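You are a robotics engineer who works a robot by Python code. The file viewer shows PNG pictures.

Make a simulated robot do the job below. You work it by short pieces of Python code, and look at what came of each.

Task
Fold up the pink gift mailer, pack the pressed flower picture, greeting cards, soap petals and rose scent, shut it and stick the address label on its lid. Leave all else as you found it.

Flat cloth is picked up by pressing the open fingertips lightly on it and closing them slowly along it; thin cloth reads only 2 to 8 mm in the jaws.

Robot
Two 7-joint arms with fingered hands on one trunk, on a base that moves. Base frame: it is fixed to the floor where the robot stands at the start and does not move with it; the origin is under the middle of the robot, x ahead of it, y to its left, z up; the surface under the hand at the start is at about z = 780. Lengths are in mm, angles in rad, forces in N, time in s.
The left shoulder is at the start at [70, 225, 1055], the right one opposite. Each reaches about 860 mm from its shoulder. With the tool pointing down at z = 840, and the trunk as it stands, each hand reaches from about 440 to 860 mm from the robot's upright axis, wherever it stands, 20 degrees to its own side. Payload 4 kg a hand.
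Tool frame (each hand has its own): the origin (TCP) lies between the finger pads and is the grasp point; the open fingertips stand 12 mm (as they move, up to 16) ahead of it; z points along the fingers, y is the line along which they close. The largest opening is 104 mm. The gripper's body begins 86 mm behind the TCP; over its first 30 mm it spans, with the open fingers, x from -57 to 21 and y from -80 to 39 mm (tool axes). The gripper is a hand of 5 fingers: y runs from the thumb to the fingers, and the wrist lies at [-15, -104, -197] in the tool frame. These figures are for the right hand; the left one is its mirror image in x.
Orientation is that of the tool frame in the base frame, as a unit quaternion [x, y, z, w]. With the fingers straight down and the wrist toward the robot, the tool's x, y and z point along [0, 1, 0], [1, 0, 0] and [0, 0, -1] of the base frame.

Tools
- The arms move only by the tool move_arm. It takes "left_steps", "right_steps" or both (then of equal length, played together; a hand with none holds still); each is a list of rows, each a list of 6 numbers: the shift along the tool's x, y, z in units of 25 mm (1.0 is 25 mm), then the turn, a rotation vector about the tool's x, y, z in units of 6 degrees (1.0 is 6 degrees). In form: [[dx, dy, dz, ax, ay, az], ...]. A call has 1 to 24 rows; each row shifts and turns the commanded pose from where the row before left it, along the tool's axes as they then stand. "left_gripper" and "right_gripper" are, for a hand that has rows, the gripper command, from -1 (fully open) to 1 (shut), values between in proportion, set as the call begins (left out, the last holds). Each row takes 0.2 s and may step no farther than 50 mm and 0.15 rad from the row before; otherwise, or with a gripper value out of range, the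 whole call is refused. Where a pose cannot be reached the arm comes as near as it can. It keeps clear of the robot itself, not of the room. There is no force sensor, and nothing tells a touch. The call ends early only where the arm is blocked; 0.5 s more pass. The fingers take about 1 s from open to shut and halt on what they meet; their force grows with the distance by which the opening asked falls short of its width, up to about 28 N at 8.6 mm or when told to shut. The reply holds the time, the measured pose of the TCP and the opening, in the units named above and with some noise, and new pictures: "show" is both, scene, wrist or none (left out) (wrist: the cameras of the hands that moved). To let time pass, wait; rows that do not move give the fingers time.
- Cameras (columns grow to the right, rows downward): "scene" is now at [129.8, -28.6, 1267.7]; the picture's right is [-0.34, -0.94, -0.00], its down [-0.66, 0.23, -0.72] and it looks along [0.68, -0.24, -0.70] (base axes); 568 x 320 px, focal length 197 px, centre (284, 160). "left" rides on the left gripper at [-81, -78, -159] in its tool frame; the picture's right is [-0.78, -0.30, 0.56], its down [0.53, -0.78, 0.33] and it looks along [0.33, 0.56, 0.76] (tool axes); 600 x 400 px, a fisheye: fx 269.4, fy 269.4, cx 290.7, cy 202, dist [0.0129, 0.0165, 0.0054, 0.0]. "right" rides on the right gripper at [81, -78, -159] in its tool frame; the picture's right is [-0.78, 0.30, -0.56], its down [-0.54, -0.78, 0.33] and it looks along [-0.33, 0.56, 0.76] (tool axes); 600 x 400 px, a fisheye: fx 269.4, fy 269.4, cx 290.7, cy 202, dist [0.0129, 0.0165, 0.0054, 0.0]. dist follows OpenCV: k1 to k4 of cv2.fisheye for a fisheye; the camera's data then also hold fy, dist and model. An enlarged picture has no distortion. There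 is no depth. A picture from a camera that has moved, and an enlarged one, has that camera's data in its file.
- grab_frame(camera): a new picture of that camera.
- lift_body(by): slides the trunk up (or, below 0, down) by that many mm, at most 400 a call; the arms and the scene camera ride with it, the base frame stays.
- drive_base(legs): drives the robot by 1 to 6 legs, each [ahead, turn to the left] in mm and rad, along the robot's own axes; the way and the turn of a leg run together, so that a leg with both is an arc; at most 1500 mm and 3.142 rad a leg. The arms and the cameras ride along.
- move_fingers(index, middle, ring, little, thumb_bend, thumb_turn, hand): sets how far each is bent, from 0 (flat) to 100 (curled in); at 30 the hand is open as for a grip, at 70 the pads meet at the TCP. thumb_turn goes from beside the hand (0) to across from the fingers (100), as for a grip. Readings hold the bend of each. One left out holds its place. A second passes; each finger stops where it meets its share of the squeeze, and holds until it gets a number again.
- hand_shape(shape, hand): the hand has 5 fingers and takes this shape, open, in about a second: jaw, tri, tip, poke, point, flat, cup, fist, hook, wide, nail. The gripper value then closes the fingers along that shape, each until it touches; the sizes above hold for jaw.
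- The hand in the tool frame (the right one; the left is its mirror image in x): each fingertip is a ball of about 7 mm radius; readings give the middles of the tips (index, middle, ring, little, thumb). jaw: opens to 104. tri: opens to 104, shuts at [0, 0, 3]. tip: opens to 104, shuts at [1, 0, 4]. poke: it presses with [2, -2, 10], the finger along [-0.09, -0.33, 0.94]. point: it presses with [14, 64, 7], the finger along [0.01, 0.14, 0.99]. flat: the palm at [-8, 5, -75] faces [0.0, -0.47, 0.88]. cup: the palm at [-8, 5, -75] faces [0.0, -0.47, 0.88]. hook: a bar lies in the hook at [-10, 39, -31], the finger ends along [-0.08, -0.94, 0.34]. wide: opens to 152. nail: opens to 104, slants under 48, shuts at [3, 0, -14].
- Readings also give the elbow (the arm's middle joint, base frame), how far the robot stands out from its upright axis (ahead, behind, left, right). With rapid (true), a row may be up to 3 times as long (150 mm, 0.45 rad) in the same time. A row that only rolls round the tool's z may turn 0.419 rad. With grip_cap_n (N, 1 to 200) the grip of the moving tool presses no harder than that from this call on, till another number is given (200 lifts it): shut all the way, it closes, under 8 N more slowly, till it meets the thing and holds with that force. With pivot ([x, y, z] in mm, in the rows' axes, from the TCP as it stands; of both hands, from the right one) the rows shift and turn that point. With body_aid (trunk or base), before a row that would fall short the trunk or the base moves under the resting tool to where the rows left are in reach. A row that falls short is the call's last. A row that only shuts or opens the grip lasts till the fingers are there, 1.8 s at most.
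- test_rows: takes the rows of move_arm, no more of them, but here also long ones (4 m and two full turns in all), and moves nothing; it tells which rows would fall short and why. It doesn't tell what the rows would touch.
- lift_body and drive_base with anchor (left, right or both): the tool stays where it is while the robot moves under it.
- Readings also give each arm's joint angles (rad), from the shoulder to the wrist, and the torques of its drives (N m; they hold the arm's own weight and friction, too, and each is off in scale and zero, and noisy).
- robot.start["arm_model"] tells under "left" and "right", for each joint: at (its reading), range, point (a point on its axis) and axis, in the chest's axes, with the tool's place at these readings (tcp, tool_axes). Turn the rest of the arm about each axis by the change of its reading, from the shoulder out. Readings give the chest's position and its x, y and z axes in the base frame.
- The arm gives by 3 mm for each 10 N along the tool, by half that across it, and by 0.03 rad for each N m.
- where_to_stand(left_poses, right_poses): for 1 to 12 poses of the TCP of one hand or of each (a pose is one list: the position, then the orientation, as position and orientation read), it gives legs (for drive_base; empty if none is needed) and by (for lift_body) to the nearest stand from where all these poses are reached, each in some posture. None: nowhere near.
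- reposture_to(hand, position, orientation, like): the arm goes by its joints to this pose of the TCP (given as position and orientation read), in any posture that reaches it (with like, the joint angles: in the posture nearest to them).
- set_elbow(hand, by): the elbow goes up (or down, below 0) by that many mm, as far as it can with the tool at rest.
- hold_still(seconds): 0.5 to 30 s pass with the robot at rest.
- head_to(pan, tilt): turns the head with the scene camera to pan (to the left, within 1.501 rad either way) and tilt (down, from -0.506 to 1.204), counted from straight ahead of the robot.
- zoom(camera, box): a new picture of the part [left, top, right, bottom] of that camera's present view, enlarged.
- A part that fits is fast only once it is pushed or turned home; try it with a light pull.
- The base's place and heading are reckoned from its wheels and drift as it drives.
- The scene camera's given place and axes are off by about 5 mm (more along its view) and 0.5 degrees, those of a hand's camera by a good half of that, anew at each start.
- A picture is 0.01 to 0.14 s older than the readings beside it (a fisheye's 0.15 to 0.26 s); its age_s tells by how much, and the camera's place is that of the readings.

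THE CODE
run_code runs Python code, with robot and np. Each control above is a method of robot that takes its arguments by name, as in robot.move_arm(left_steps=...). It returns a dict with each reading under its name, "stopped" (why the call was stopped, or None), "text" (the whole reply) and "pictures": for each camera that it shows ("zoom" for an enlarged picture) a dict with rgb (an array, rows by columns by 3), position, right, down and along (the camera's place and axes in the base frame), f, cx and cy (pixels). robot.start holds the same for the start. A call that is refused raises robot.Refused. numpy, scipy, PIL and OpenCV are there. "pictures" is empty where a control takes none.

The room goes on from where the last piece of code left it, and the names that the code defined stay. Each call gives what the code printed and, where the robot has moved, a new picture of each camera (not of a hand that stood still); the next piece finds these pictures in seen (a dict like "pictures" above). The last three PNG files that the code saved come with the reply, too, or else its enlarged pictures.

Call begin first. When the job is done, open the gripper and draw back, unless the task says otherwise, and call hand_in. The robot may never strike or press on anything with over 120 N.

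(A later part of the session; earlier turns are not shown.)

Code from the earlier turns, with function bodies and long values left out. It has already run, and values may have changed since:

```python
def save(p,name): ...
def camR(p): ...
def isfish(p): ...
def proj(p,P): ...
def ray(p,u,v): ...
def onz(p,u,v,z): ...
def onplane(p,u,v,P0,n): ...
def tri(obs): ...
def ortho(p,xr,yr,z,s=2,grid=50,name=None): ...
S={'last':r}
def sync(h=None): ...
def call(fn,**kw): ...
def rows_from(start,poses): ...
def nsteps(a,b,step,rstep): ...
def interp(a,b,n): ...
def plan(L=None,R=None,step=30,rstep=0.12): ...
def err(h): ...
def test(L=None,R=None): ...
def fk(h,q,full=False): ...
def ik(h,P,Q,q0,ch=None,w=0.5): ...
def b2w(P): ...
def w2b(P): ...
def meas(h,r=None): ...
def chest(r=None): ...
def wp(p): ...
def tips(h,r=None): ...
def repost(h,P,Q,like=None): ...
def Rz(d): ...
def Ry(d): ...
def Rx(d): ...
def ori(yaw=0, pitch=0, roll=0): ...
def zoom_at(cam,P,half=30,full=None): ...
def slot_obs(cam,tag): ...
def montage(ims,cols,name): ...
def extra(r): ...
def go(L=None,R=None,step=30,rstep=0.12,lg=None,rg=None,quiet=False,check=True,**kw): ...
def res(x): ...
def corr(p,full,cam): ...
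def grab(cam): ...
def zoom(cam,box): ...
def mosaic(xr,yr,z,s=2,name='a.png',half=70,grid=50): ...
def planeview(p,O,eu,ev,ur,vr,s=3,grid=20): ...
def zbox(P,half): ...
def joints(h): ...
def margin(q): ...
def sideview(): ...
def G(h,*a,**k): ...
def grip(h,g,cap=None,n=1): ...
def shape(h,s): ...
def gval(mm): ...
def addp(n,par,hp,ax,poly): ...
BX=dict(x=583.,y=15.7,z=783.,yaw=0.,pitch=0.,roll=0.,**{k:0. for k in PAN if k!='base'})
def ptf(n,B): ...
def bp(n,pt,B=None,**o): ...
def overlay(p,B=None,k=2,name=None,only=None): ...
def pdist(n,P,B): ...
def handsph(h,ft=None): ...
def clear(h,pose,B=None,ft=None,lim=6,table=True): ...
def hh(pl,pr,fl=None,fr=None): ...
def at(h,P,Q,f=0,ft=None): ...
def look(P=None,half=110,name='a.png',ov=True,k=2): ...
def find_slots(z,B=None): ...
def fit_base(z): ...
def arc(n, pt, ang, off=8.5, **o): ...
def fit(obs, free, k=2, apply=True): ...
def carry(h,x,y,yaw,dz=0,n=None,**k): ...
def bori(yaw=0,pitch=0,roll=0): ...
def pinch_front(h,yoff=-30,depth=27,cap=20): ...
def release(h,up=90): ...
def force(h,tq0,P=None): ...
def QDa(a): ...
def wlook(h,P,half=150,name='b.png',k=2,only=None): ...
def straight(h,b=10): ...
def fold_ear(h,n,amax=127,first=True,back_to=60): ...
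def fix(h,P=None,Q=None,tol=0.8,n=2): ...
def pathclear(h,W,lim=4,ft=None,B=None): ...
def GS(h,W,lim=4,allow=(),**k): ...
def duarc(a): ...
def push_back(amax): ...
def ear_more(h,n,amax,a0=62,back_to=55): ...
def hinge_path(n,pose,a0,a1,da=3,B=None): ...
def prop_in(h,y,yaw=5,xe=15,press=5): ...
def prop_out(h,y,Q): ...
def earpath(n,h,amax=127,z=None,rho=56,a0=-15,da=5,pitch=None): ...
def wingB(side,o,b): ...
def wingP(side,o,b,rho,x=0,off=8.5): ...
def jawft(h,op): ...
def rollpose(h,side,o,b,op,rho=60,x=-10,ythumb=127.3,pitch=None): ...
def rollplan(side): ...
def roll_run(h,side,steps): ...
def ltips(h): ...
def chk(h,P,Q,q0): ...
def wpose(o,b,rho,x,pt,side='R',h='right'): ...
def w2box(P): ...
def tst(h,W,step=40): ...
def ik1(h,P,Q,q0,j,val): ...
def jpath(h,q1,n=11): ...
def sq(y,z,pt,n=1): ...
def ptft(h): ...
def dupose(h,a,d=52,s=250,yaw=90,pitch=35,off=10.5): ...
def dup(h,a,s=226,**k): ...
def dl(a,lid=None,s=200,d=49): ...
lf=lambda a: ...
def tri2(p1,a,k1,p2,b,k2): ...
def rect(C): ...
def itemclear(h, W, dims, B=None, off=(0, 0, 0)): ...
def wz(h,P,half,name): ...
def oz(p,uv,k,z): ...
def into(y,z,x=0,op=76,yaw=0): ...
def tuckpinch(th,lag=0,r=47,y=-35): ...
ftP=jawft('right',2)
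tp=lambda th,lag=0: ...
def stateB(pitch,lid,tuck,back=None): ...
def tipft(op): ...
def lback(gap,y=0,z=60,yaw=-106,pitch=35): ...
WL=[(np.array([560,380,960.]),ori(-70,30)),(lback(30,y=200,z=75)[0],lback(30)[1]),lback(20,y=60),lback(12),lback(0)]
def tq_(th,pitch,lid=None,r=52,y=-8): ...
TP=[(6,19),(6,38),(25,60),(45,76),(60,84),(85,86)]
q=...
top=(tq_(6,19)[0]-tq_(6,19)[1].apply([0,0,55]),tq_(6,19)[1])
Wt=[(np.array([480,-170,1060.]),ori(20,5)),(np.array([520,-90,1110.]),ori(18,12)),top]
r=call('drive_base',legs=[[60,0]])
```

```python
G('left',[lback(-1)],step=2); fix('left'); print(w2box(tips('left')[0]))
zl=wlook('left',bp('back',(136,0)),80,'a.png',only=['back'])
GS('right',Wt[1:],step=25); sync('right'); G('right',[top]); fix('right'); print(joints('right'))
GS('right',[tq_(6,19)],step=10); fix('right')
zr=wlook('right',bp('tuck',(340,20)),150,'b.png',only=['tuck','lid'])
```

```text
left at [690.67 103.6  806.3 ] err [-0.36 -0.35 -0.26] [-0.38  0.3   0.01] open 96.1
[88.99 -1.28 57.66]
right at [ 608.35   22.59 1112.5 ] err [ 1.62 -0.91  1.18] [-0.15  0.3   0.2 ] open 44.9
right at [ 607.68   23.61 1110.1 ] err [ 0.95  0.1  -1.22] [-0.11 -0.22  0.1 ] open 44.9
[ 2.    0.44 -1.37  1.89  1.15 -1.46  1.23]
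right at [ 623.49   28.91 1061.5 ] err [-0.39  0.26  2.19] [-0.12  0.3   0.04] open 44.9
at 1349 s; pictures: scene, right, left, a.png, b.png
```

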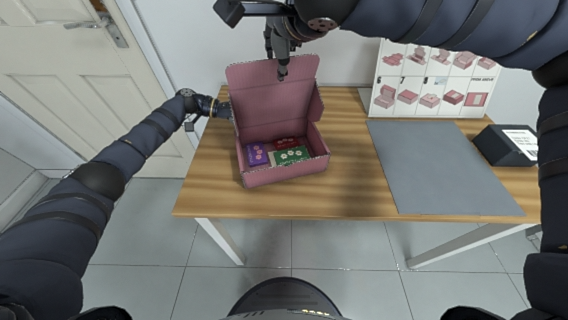

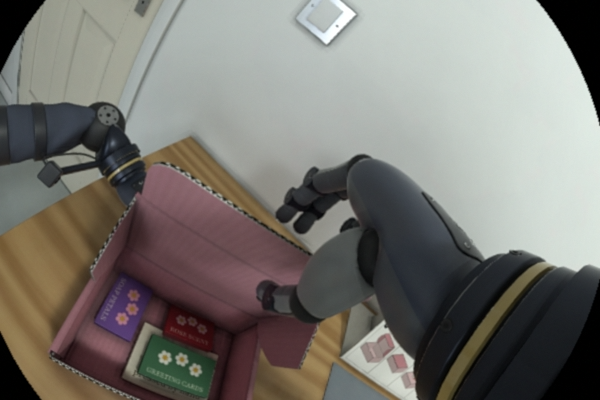

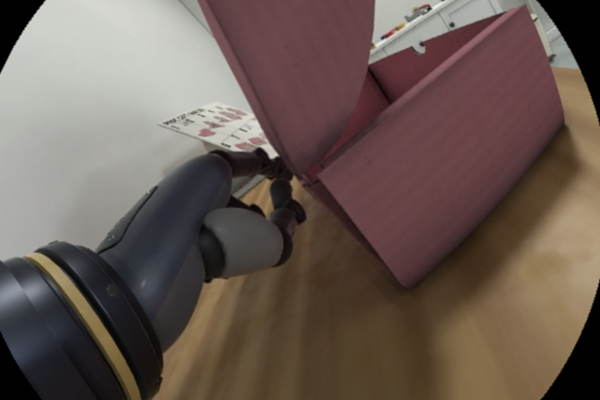

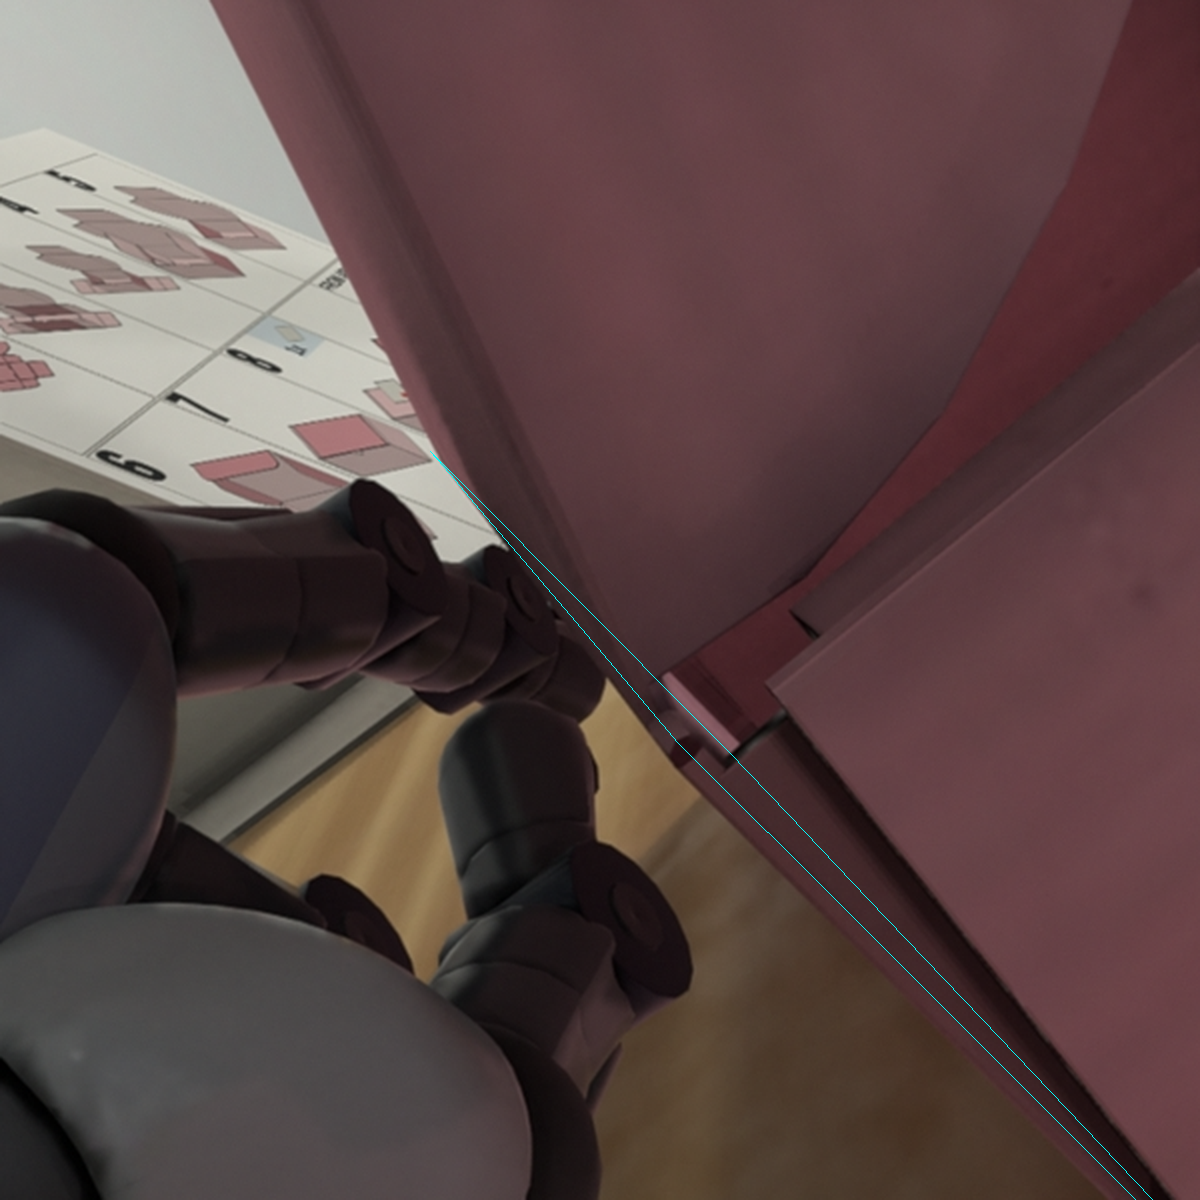

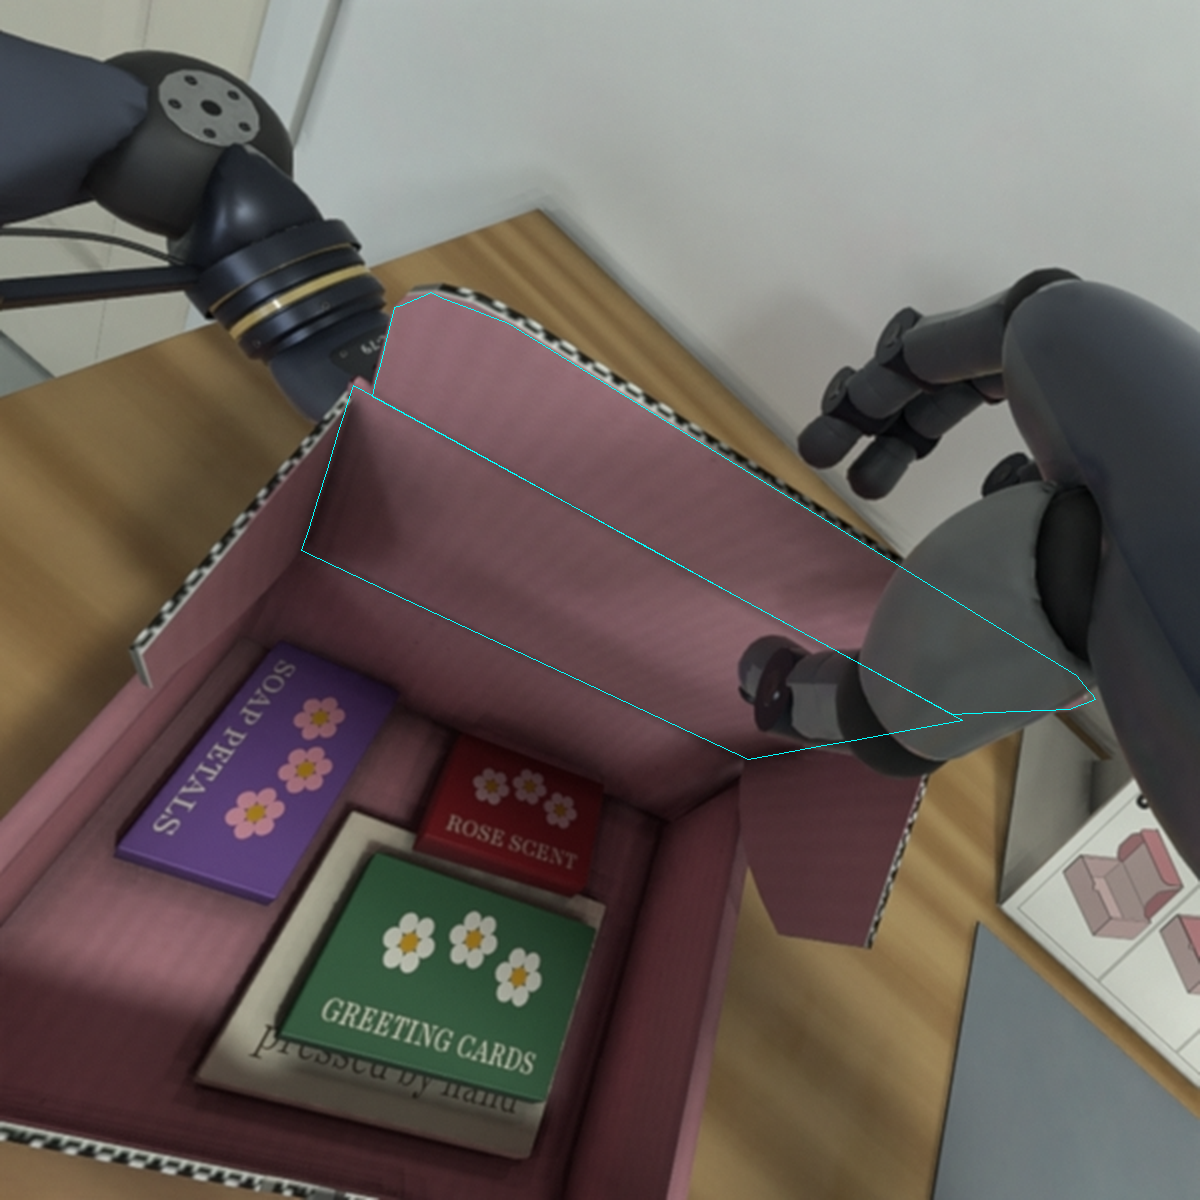

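```python
print(BX)
print(meas('left'), meas('right'))
print(S['last']['text'][:1500])
```

```text
{'x': 592.2, 'y': 27.5, 'z': 783.0, 'yaw': 16.7, 'pitch': 0, 'roll': 0, 'front': 87.2, 'back': 85, 'lid': 18.3, 'tuck': 5.7, 'feL': 89, 'beL': 89, 'duL': 88.5, 'outL': 90, 'stL': 90.0, 'inL': 90.0, 'feR': 89, 'beR': 89, 'duR': 88, 'outR': 90, 'stR': 90.0, 'inR': 90.0}
(array([692.06, 104.65, 805.9 ]), Rotation.from_matrix(array([[ 1.  ,  0.01,  0.01],
                            [ 0.01, -0.82, -0.57],
                            [ 0.  ,  0.57, -0.82]]))) (array([ 623.88,   28.76, 1057.6 ]), Rotation.from_matrix(array([[-0.29,  0.9 ,  0.31],
                            [ 0.96,  0.27,  0.1 ],
                            [ 0.  ,  0.33, -0.94]])))
time: 1348.8
left_position: [876.8, 235.2, 805.9]
left_orientation: [0.935, -0.193, -0.059, 0.293]
left_opening: 96.1
left_shape: point
left_bend: [29.0, 100.0, 100.0, 100.0, 98.0, 88.0]
left_fingertips: [[-13.9, 62.5, 0.9], [9.9, -7.3, -58.2], [25.8, -9.1, -62.4], [37.3, -10.4, -67.1], [-17.3, 30.4, -26.5]]
left_joint angles: [1.045, 0.529, -0.988, 1.009, 2.276, -1.246, -1.471]
left_joint torques: [15.73, 0.3, 3.16, 3.88, 1.15, 0.2, 0.05]
left_elbow: [727.8, 610.0, 919.9]
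right_position: [783.6, 193.7, 1057.6]
right_orientation: [0.74, 0.651, 0.112, 0.124]
right_opening: 44.9
right_shape: tri
right_bend: [53.0, 53.0, 95.0, 96.0, 53.0, 100.0]
right_fingertips: [[8.5, 29.3, 4.6], [-8.7, 29.8, 3.5], [-24.9, -6.4, -55.2], [-36.1, -7.7, -60.3], [-0.5, -30.9, 3.1]]
right_joint angles: [1.908, 0.443, -1.449, 1.934, 1.019, -1.393, 1.29]
right_joint torques: [11.88, 0.51, 9.72, -1.86, -0.8, 0.46, 0.09]
right_elbow: [475.3, -72.3, 1161.1]
right joints allow a turn about the tool's z of: [2.269, -3.665]
trunk travel left (down, up): [-553.0, 387.0]
robot x, y, heading: [277.3, 388.9, -0.394]
stands out: [673.0, 270.0, 454.0, 411.0]
chest position: [278.7, 389.5, 1058.9]
chest axes: [[0.9218, -0.3876, -0.0002], [0.3876, 0.9218, -0.0002], [0.0003, 0.0001, 1.0]]
head pan, tilt: [0.002, 0.899]
at 1349 s; pictures: none, as the robot has not moved
```

```python
z=look([BX['x']+60,BX['y']+15,930],170,'a.png')
z2=wlook('right',meas('right')[0],190,'b.png')
z3=wlook('left',bp('back',(136,0)),199,'c.png')
```

```text
at 1349 s; pictures: a.png, b.png, c.png
```

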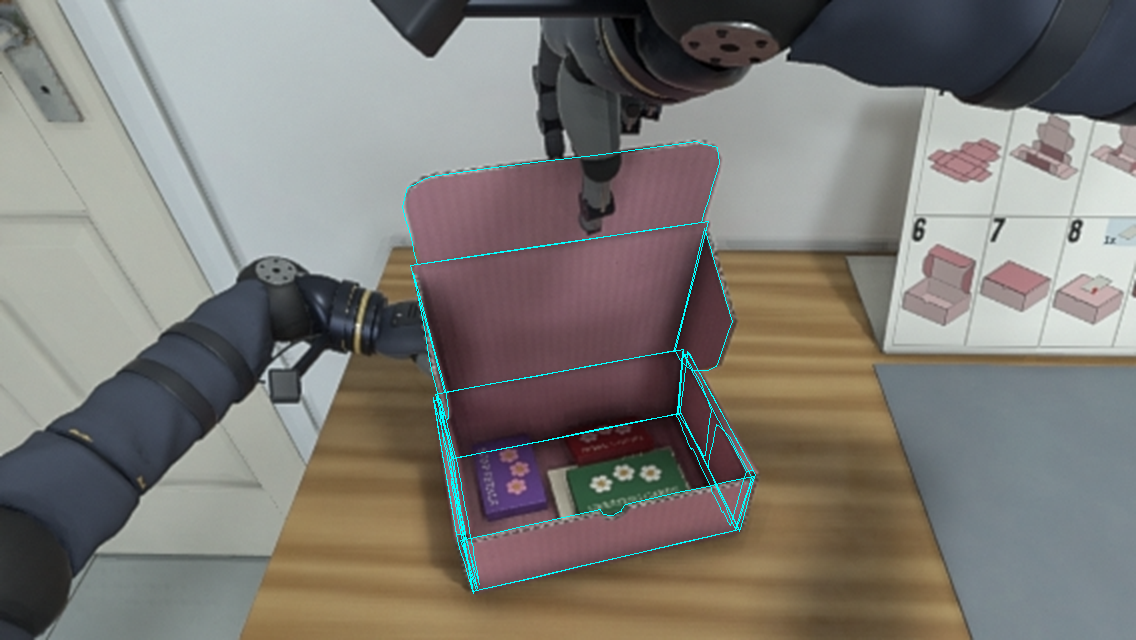

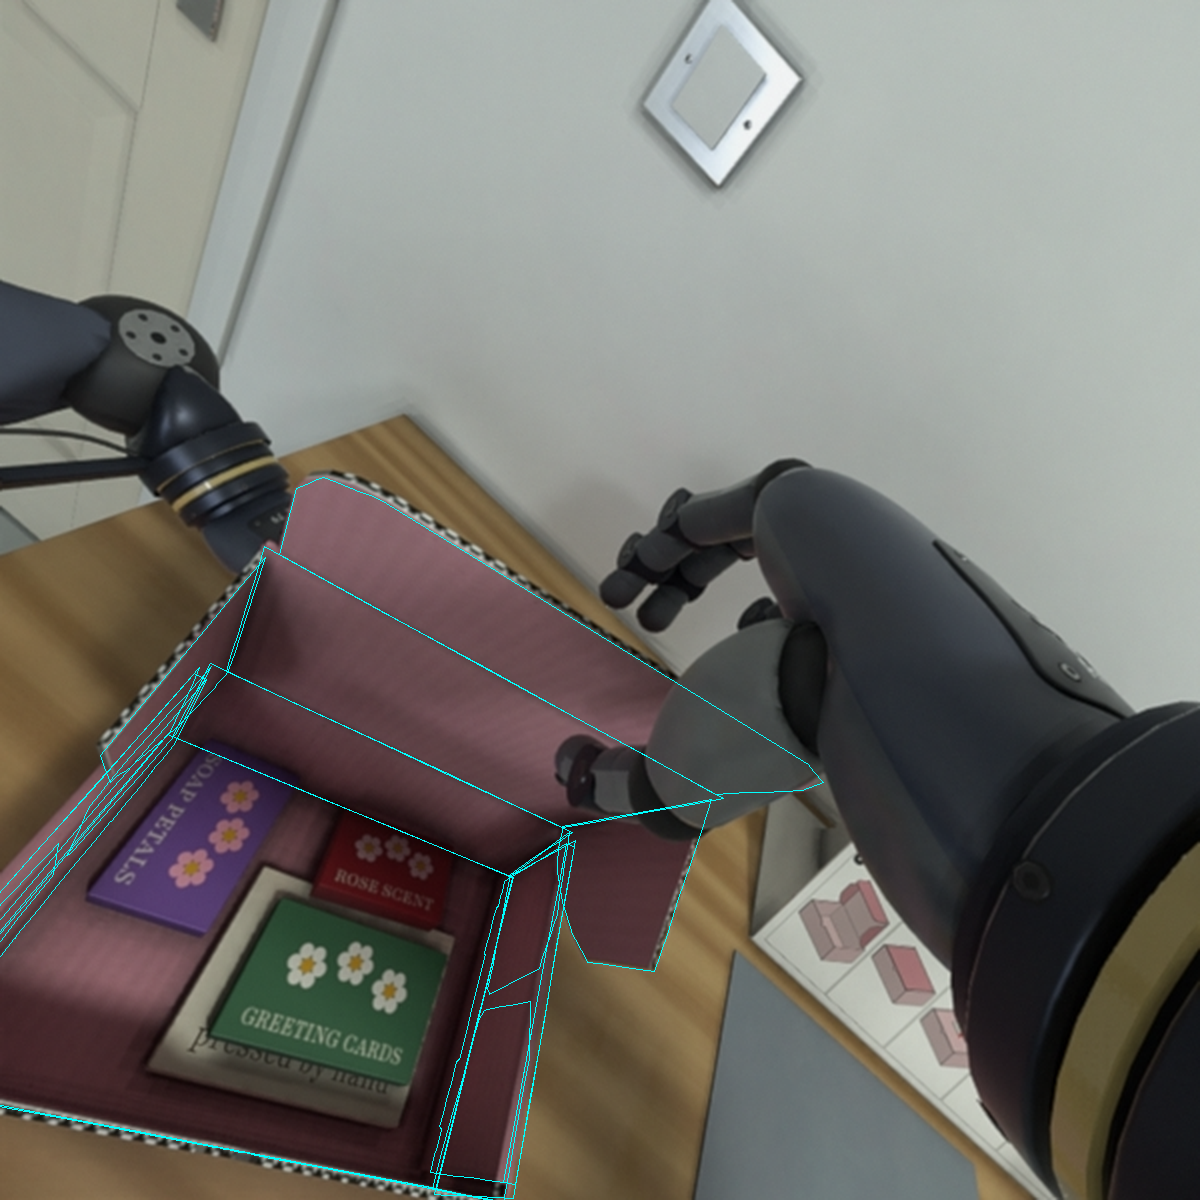

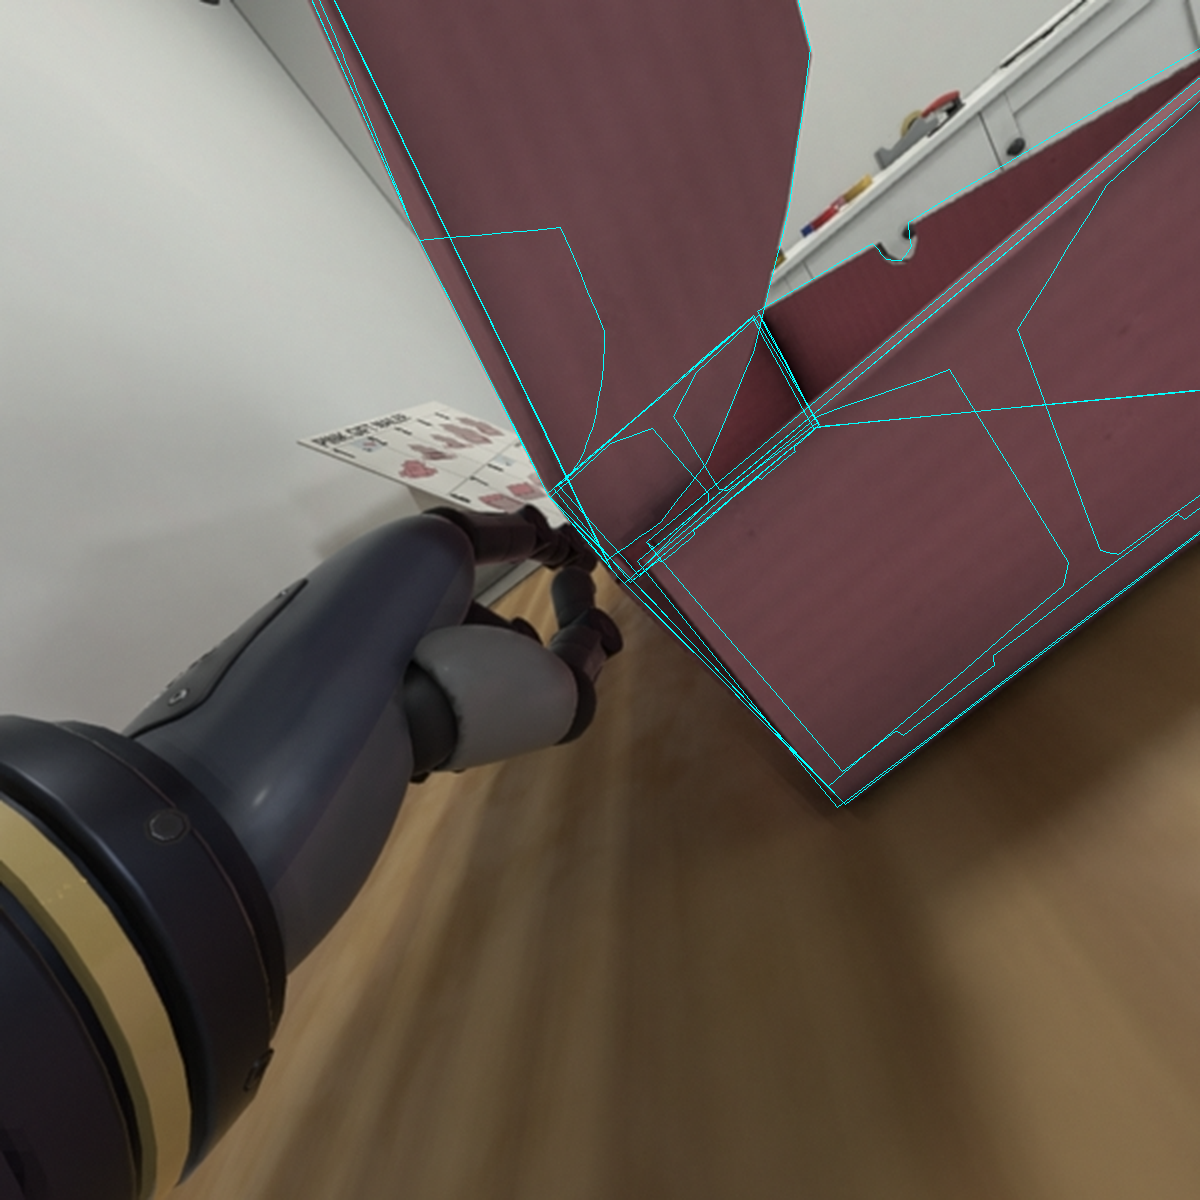

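```python
grip('right',gval(14),cap=12,n=2)
grip('right',1,cap=12,n=3)
TP=[(6,19),(6,38),(25,60),(45,76),(60,84),(85,86)]
def tseg(a,b,n=4):
    return [tq_(a[0]+(b[0]-a[0])*s,a[1]+(b[1]-a[1])*s) for s in np.linspace(0,1,n+1)[1:]]
G('right',tseg(TP[0],TP[1],3),step=10,rstep=0.06)
z=look([BX['x']+60,BX['y']+15,930],170,'a.png')
z2=wlook('right',meas('right')[0],190,'b.png')
```

```text
right opening 14.1 {}
right opening 0.1 {}
right at [ 624.58   29.4  1057.6 ] err [ 1.68  1.04 -1.16] [ 0.08 -0.3  -0.28] open 0.1
at 1353 s; pictures: scene, right, a.png, b.png
```

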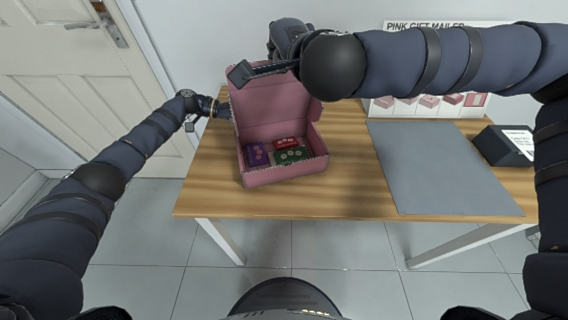

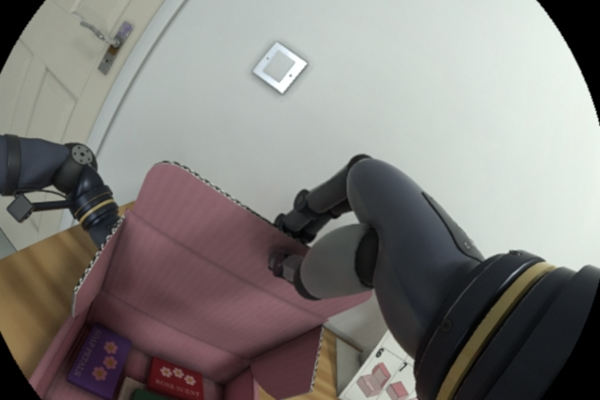

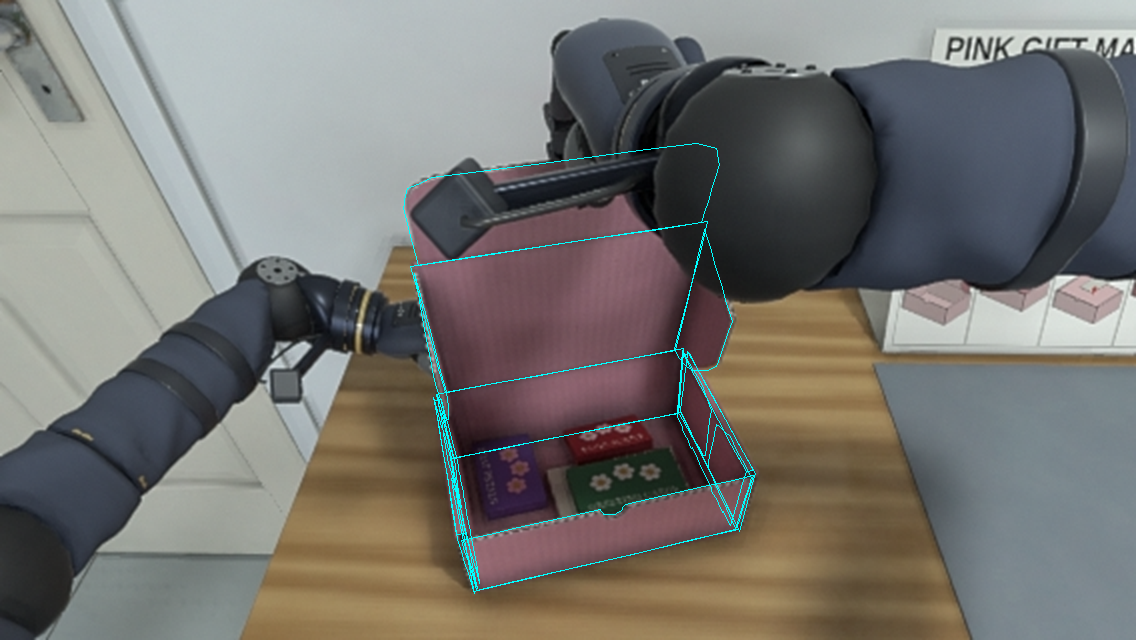

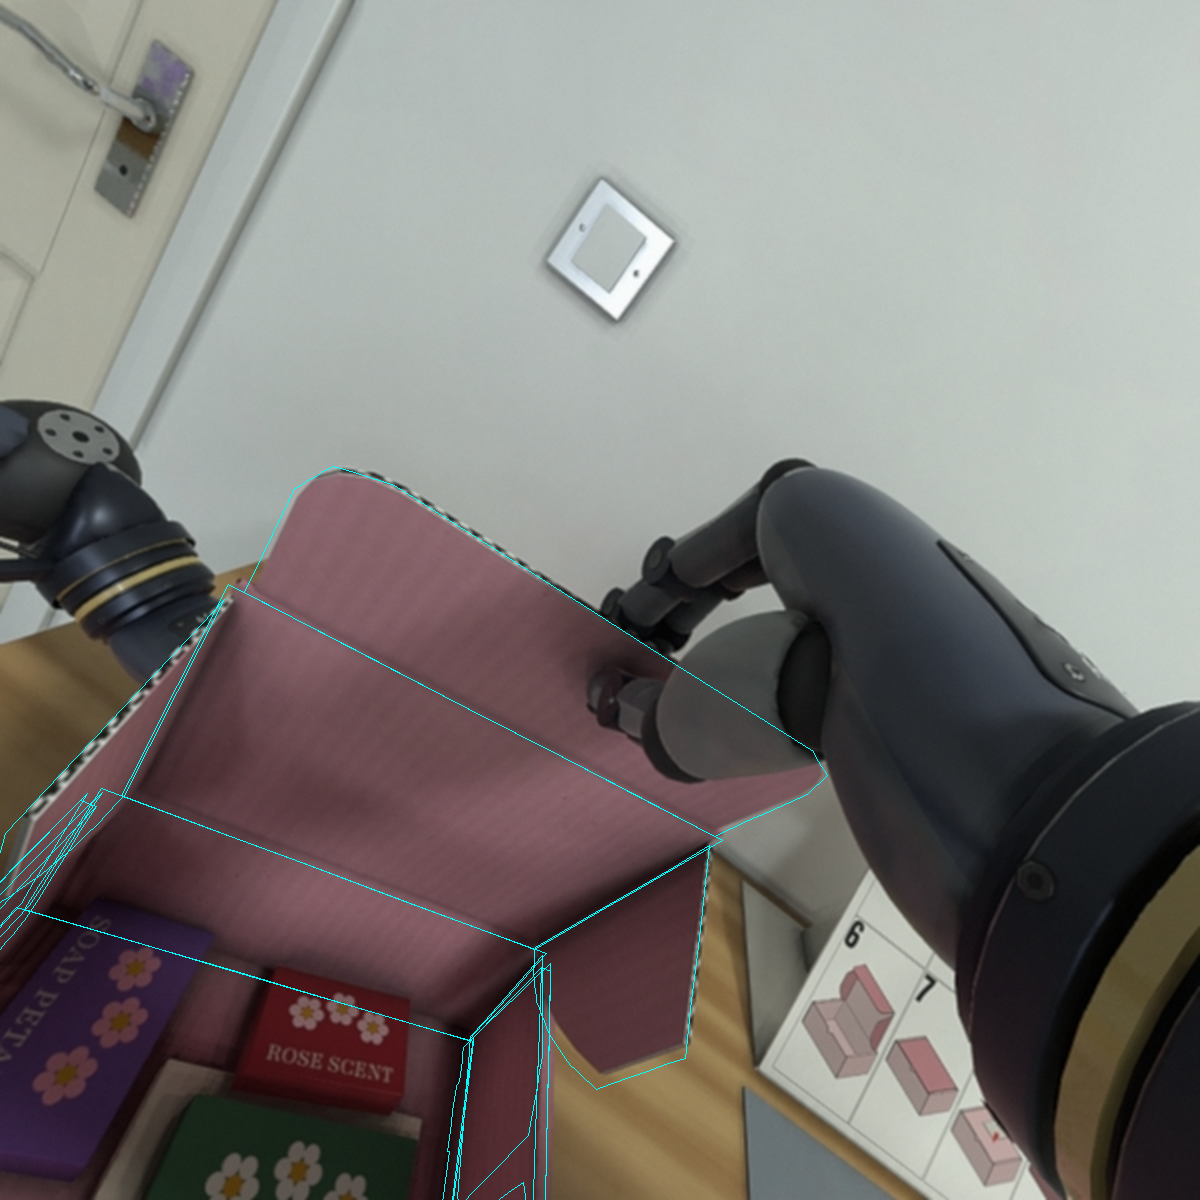

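```python
G('right',tseg(TP[1],TP[2],5),step=8,rstep=0.06)
BX['tuck']=25
z=look([BX['x']+60,BX['y']+15,930],170,'a.png')
z2=wlook('right',meas('right')[0],199,'b.png')
z3=wlook('left',bp('back',(136,0)),199,'c.png')
```

```text
right at [ 607.45   24.6  1051.2 ] err [-0.09  0.85  1.5 ] [ 0.13  0.21 -0.11] open 0.1
at 1356 s; pictures: scene, right, left, a.png, b.png, c.png
```

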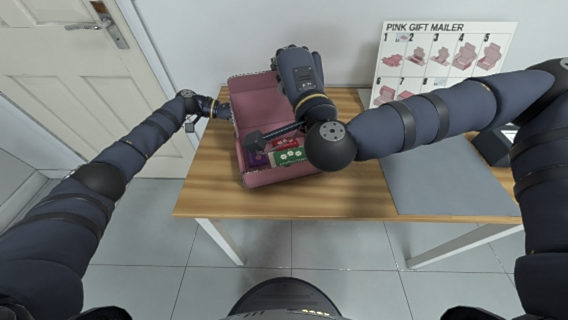

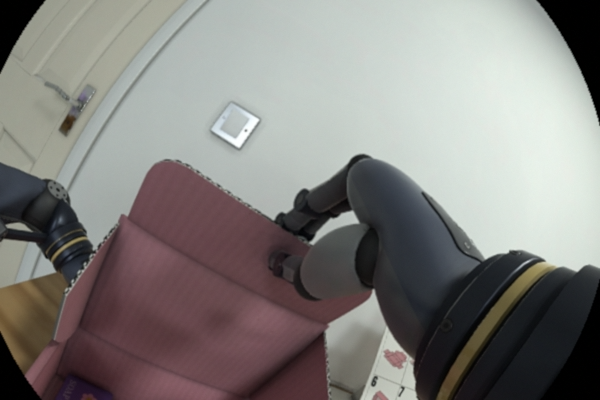

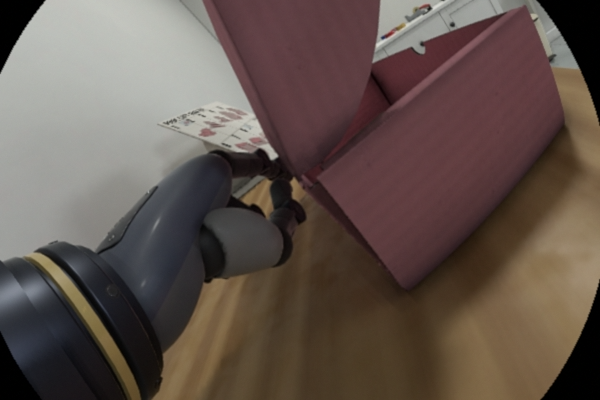

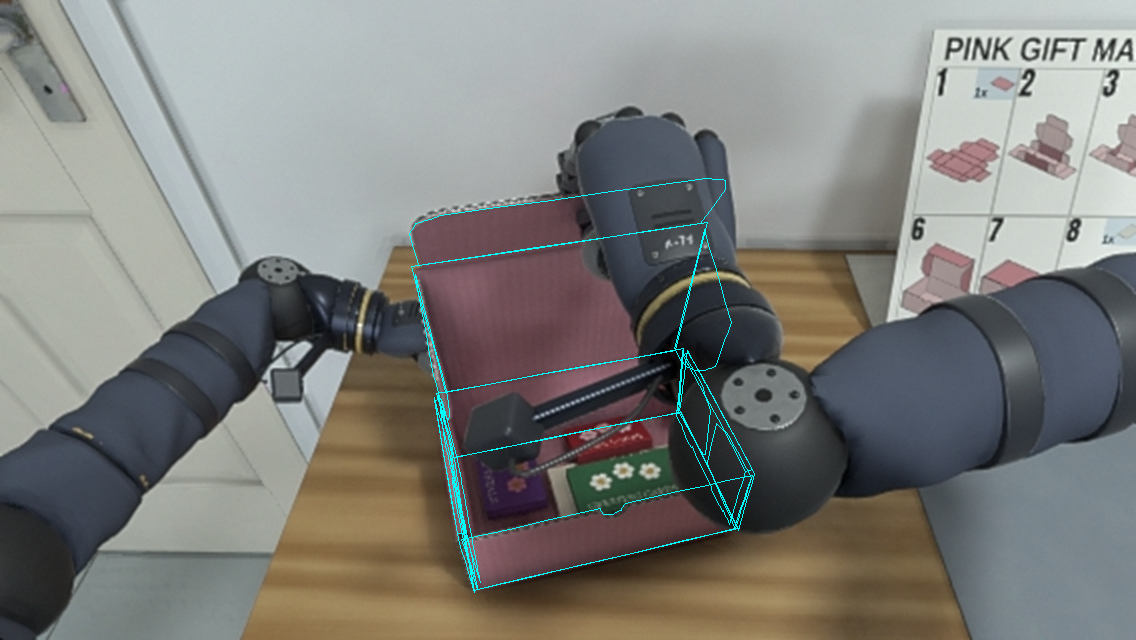

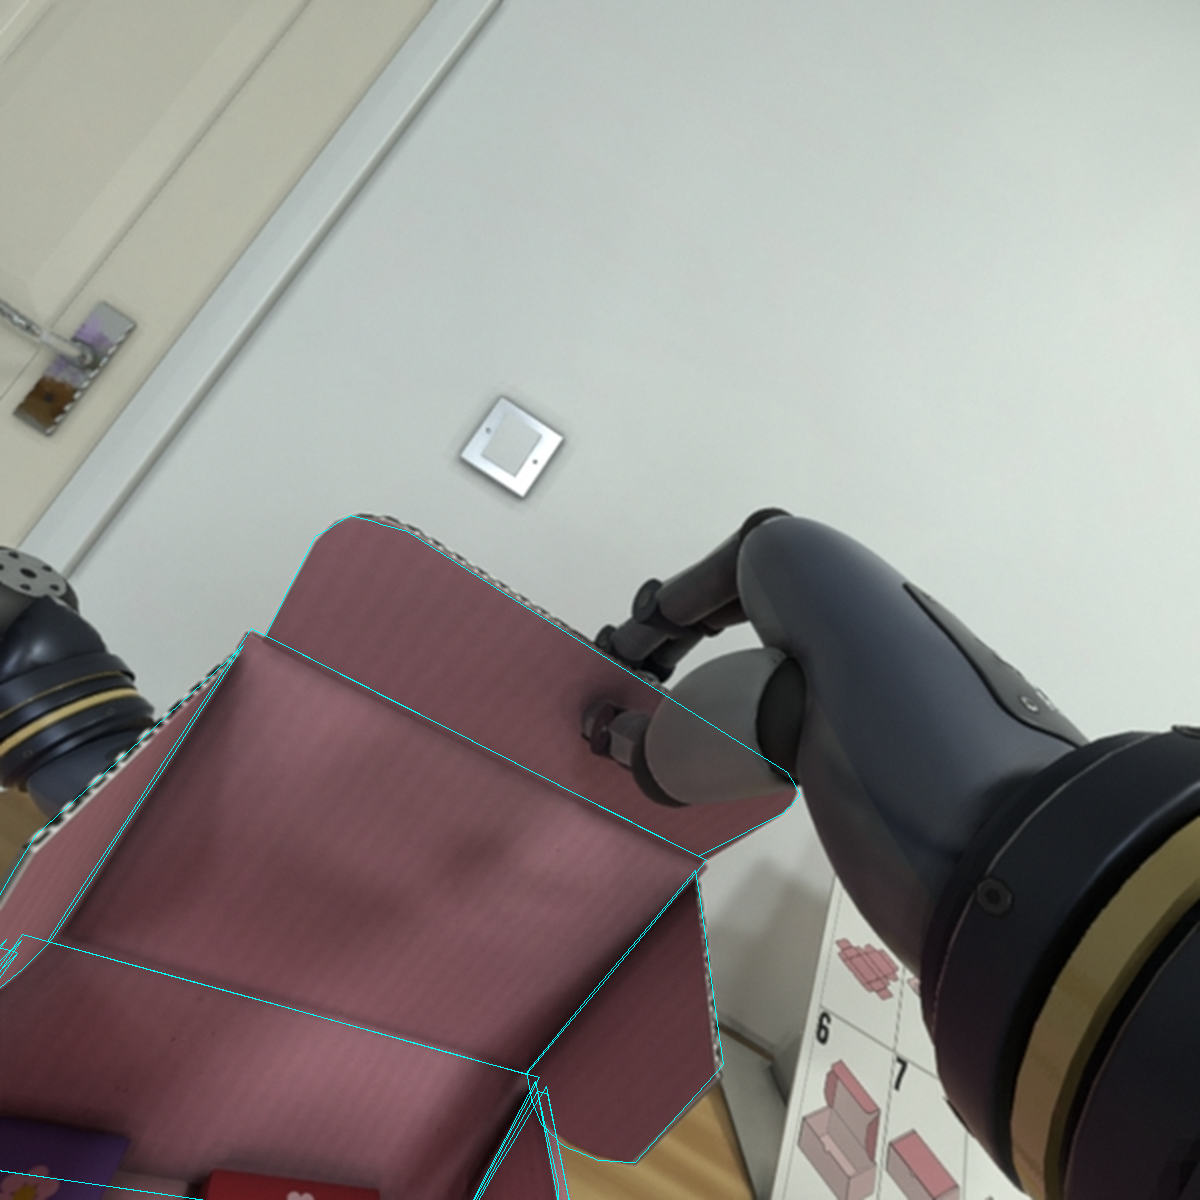

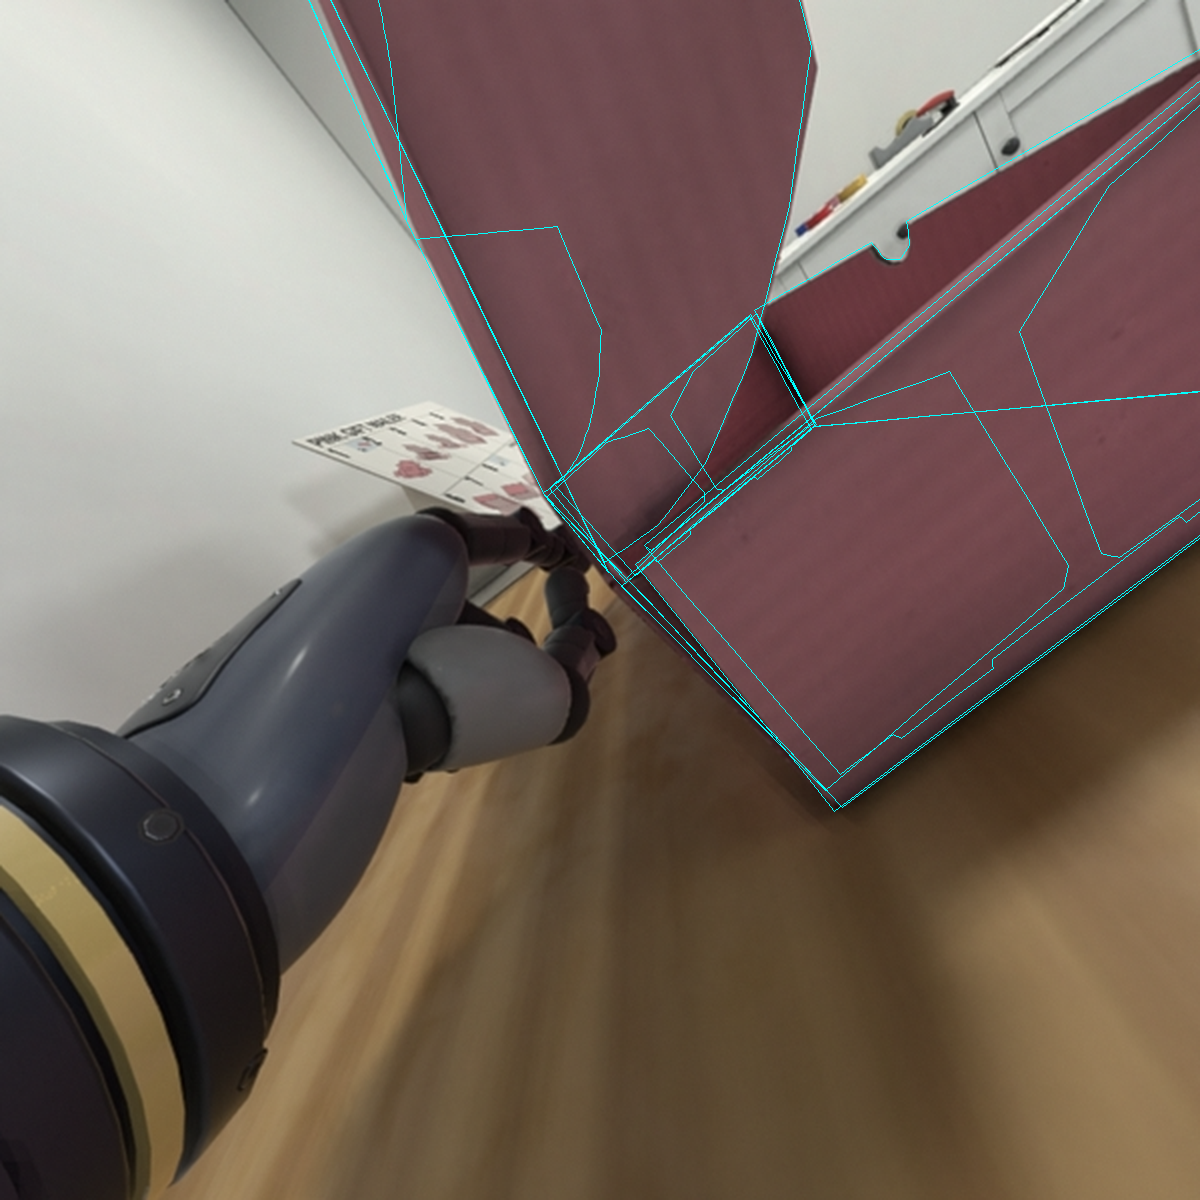

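```python
for tp in TP[3:]:
    print(tp, clear('right',tq_(*tp),dict(BX,tuck=tp[0]),lim=25))
G('right',tseg(TP[2],TP[3],5),step=8,rstep=0.06)
BX['tuck']=45
z=look([BX['x']+60,BX['y']+15,930],170,'a.png')
z2=wlook('right',meas('right')[0],199,'b.png')
z3=wlook('left',bp('back',(136,0)),199,'c.png')
```

```text
(45, 76) {'tuck:f2': 15.1, 'tuck:th': -1.2, 'tuck:f0': -0.9, 'tuck:f1': -2.8, 'tuck:f3': 22.3}
(60, 84) {'tuck:f2': 15.1, 'tuck:th': -1.1, 'tuck:f0': -0.8, 'tuck:f1': -2.7, 'tuck:f3': 22.3}
(85, 86) {'tuck:f2': 18.2, 'tuck:th': -1.5, 'tuck:f0': -1.2, 'tuck:f1': -2.9, 'tuck:f3': 24.7}
right at [ 593.66   19.43 1036.1 ] err [-1.84 -0.71  0.61] [ 0.31 -0.21 -0.29] open 0.1
at 1357 s; pictures: scene, right, left, a.png, b.png, c.png
```

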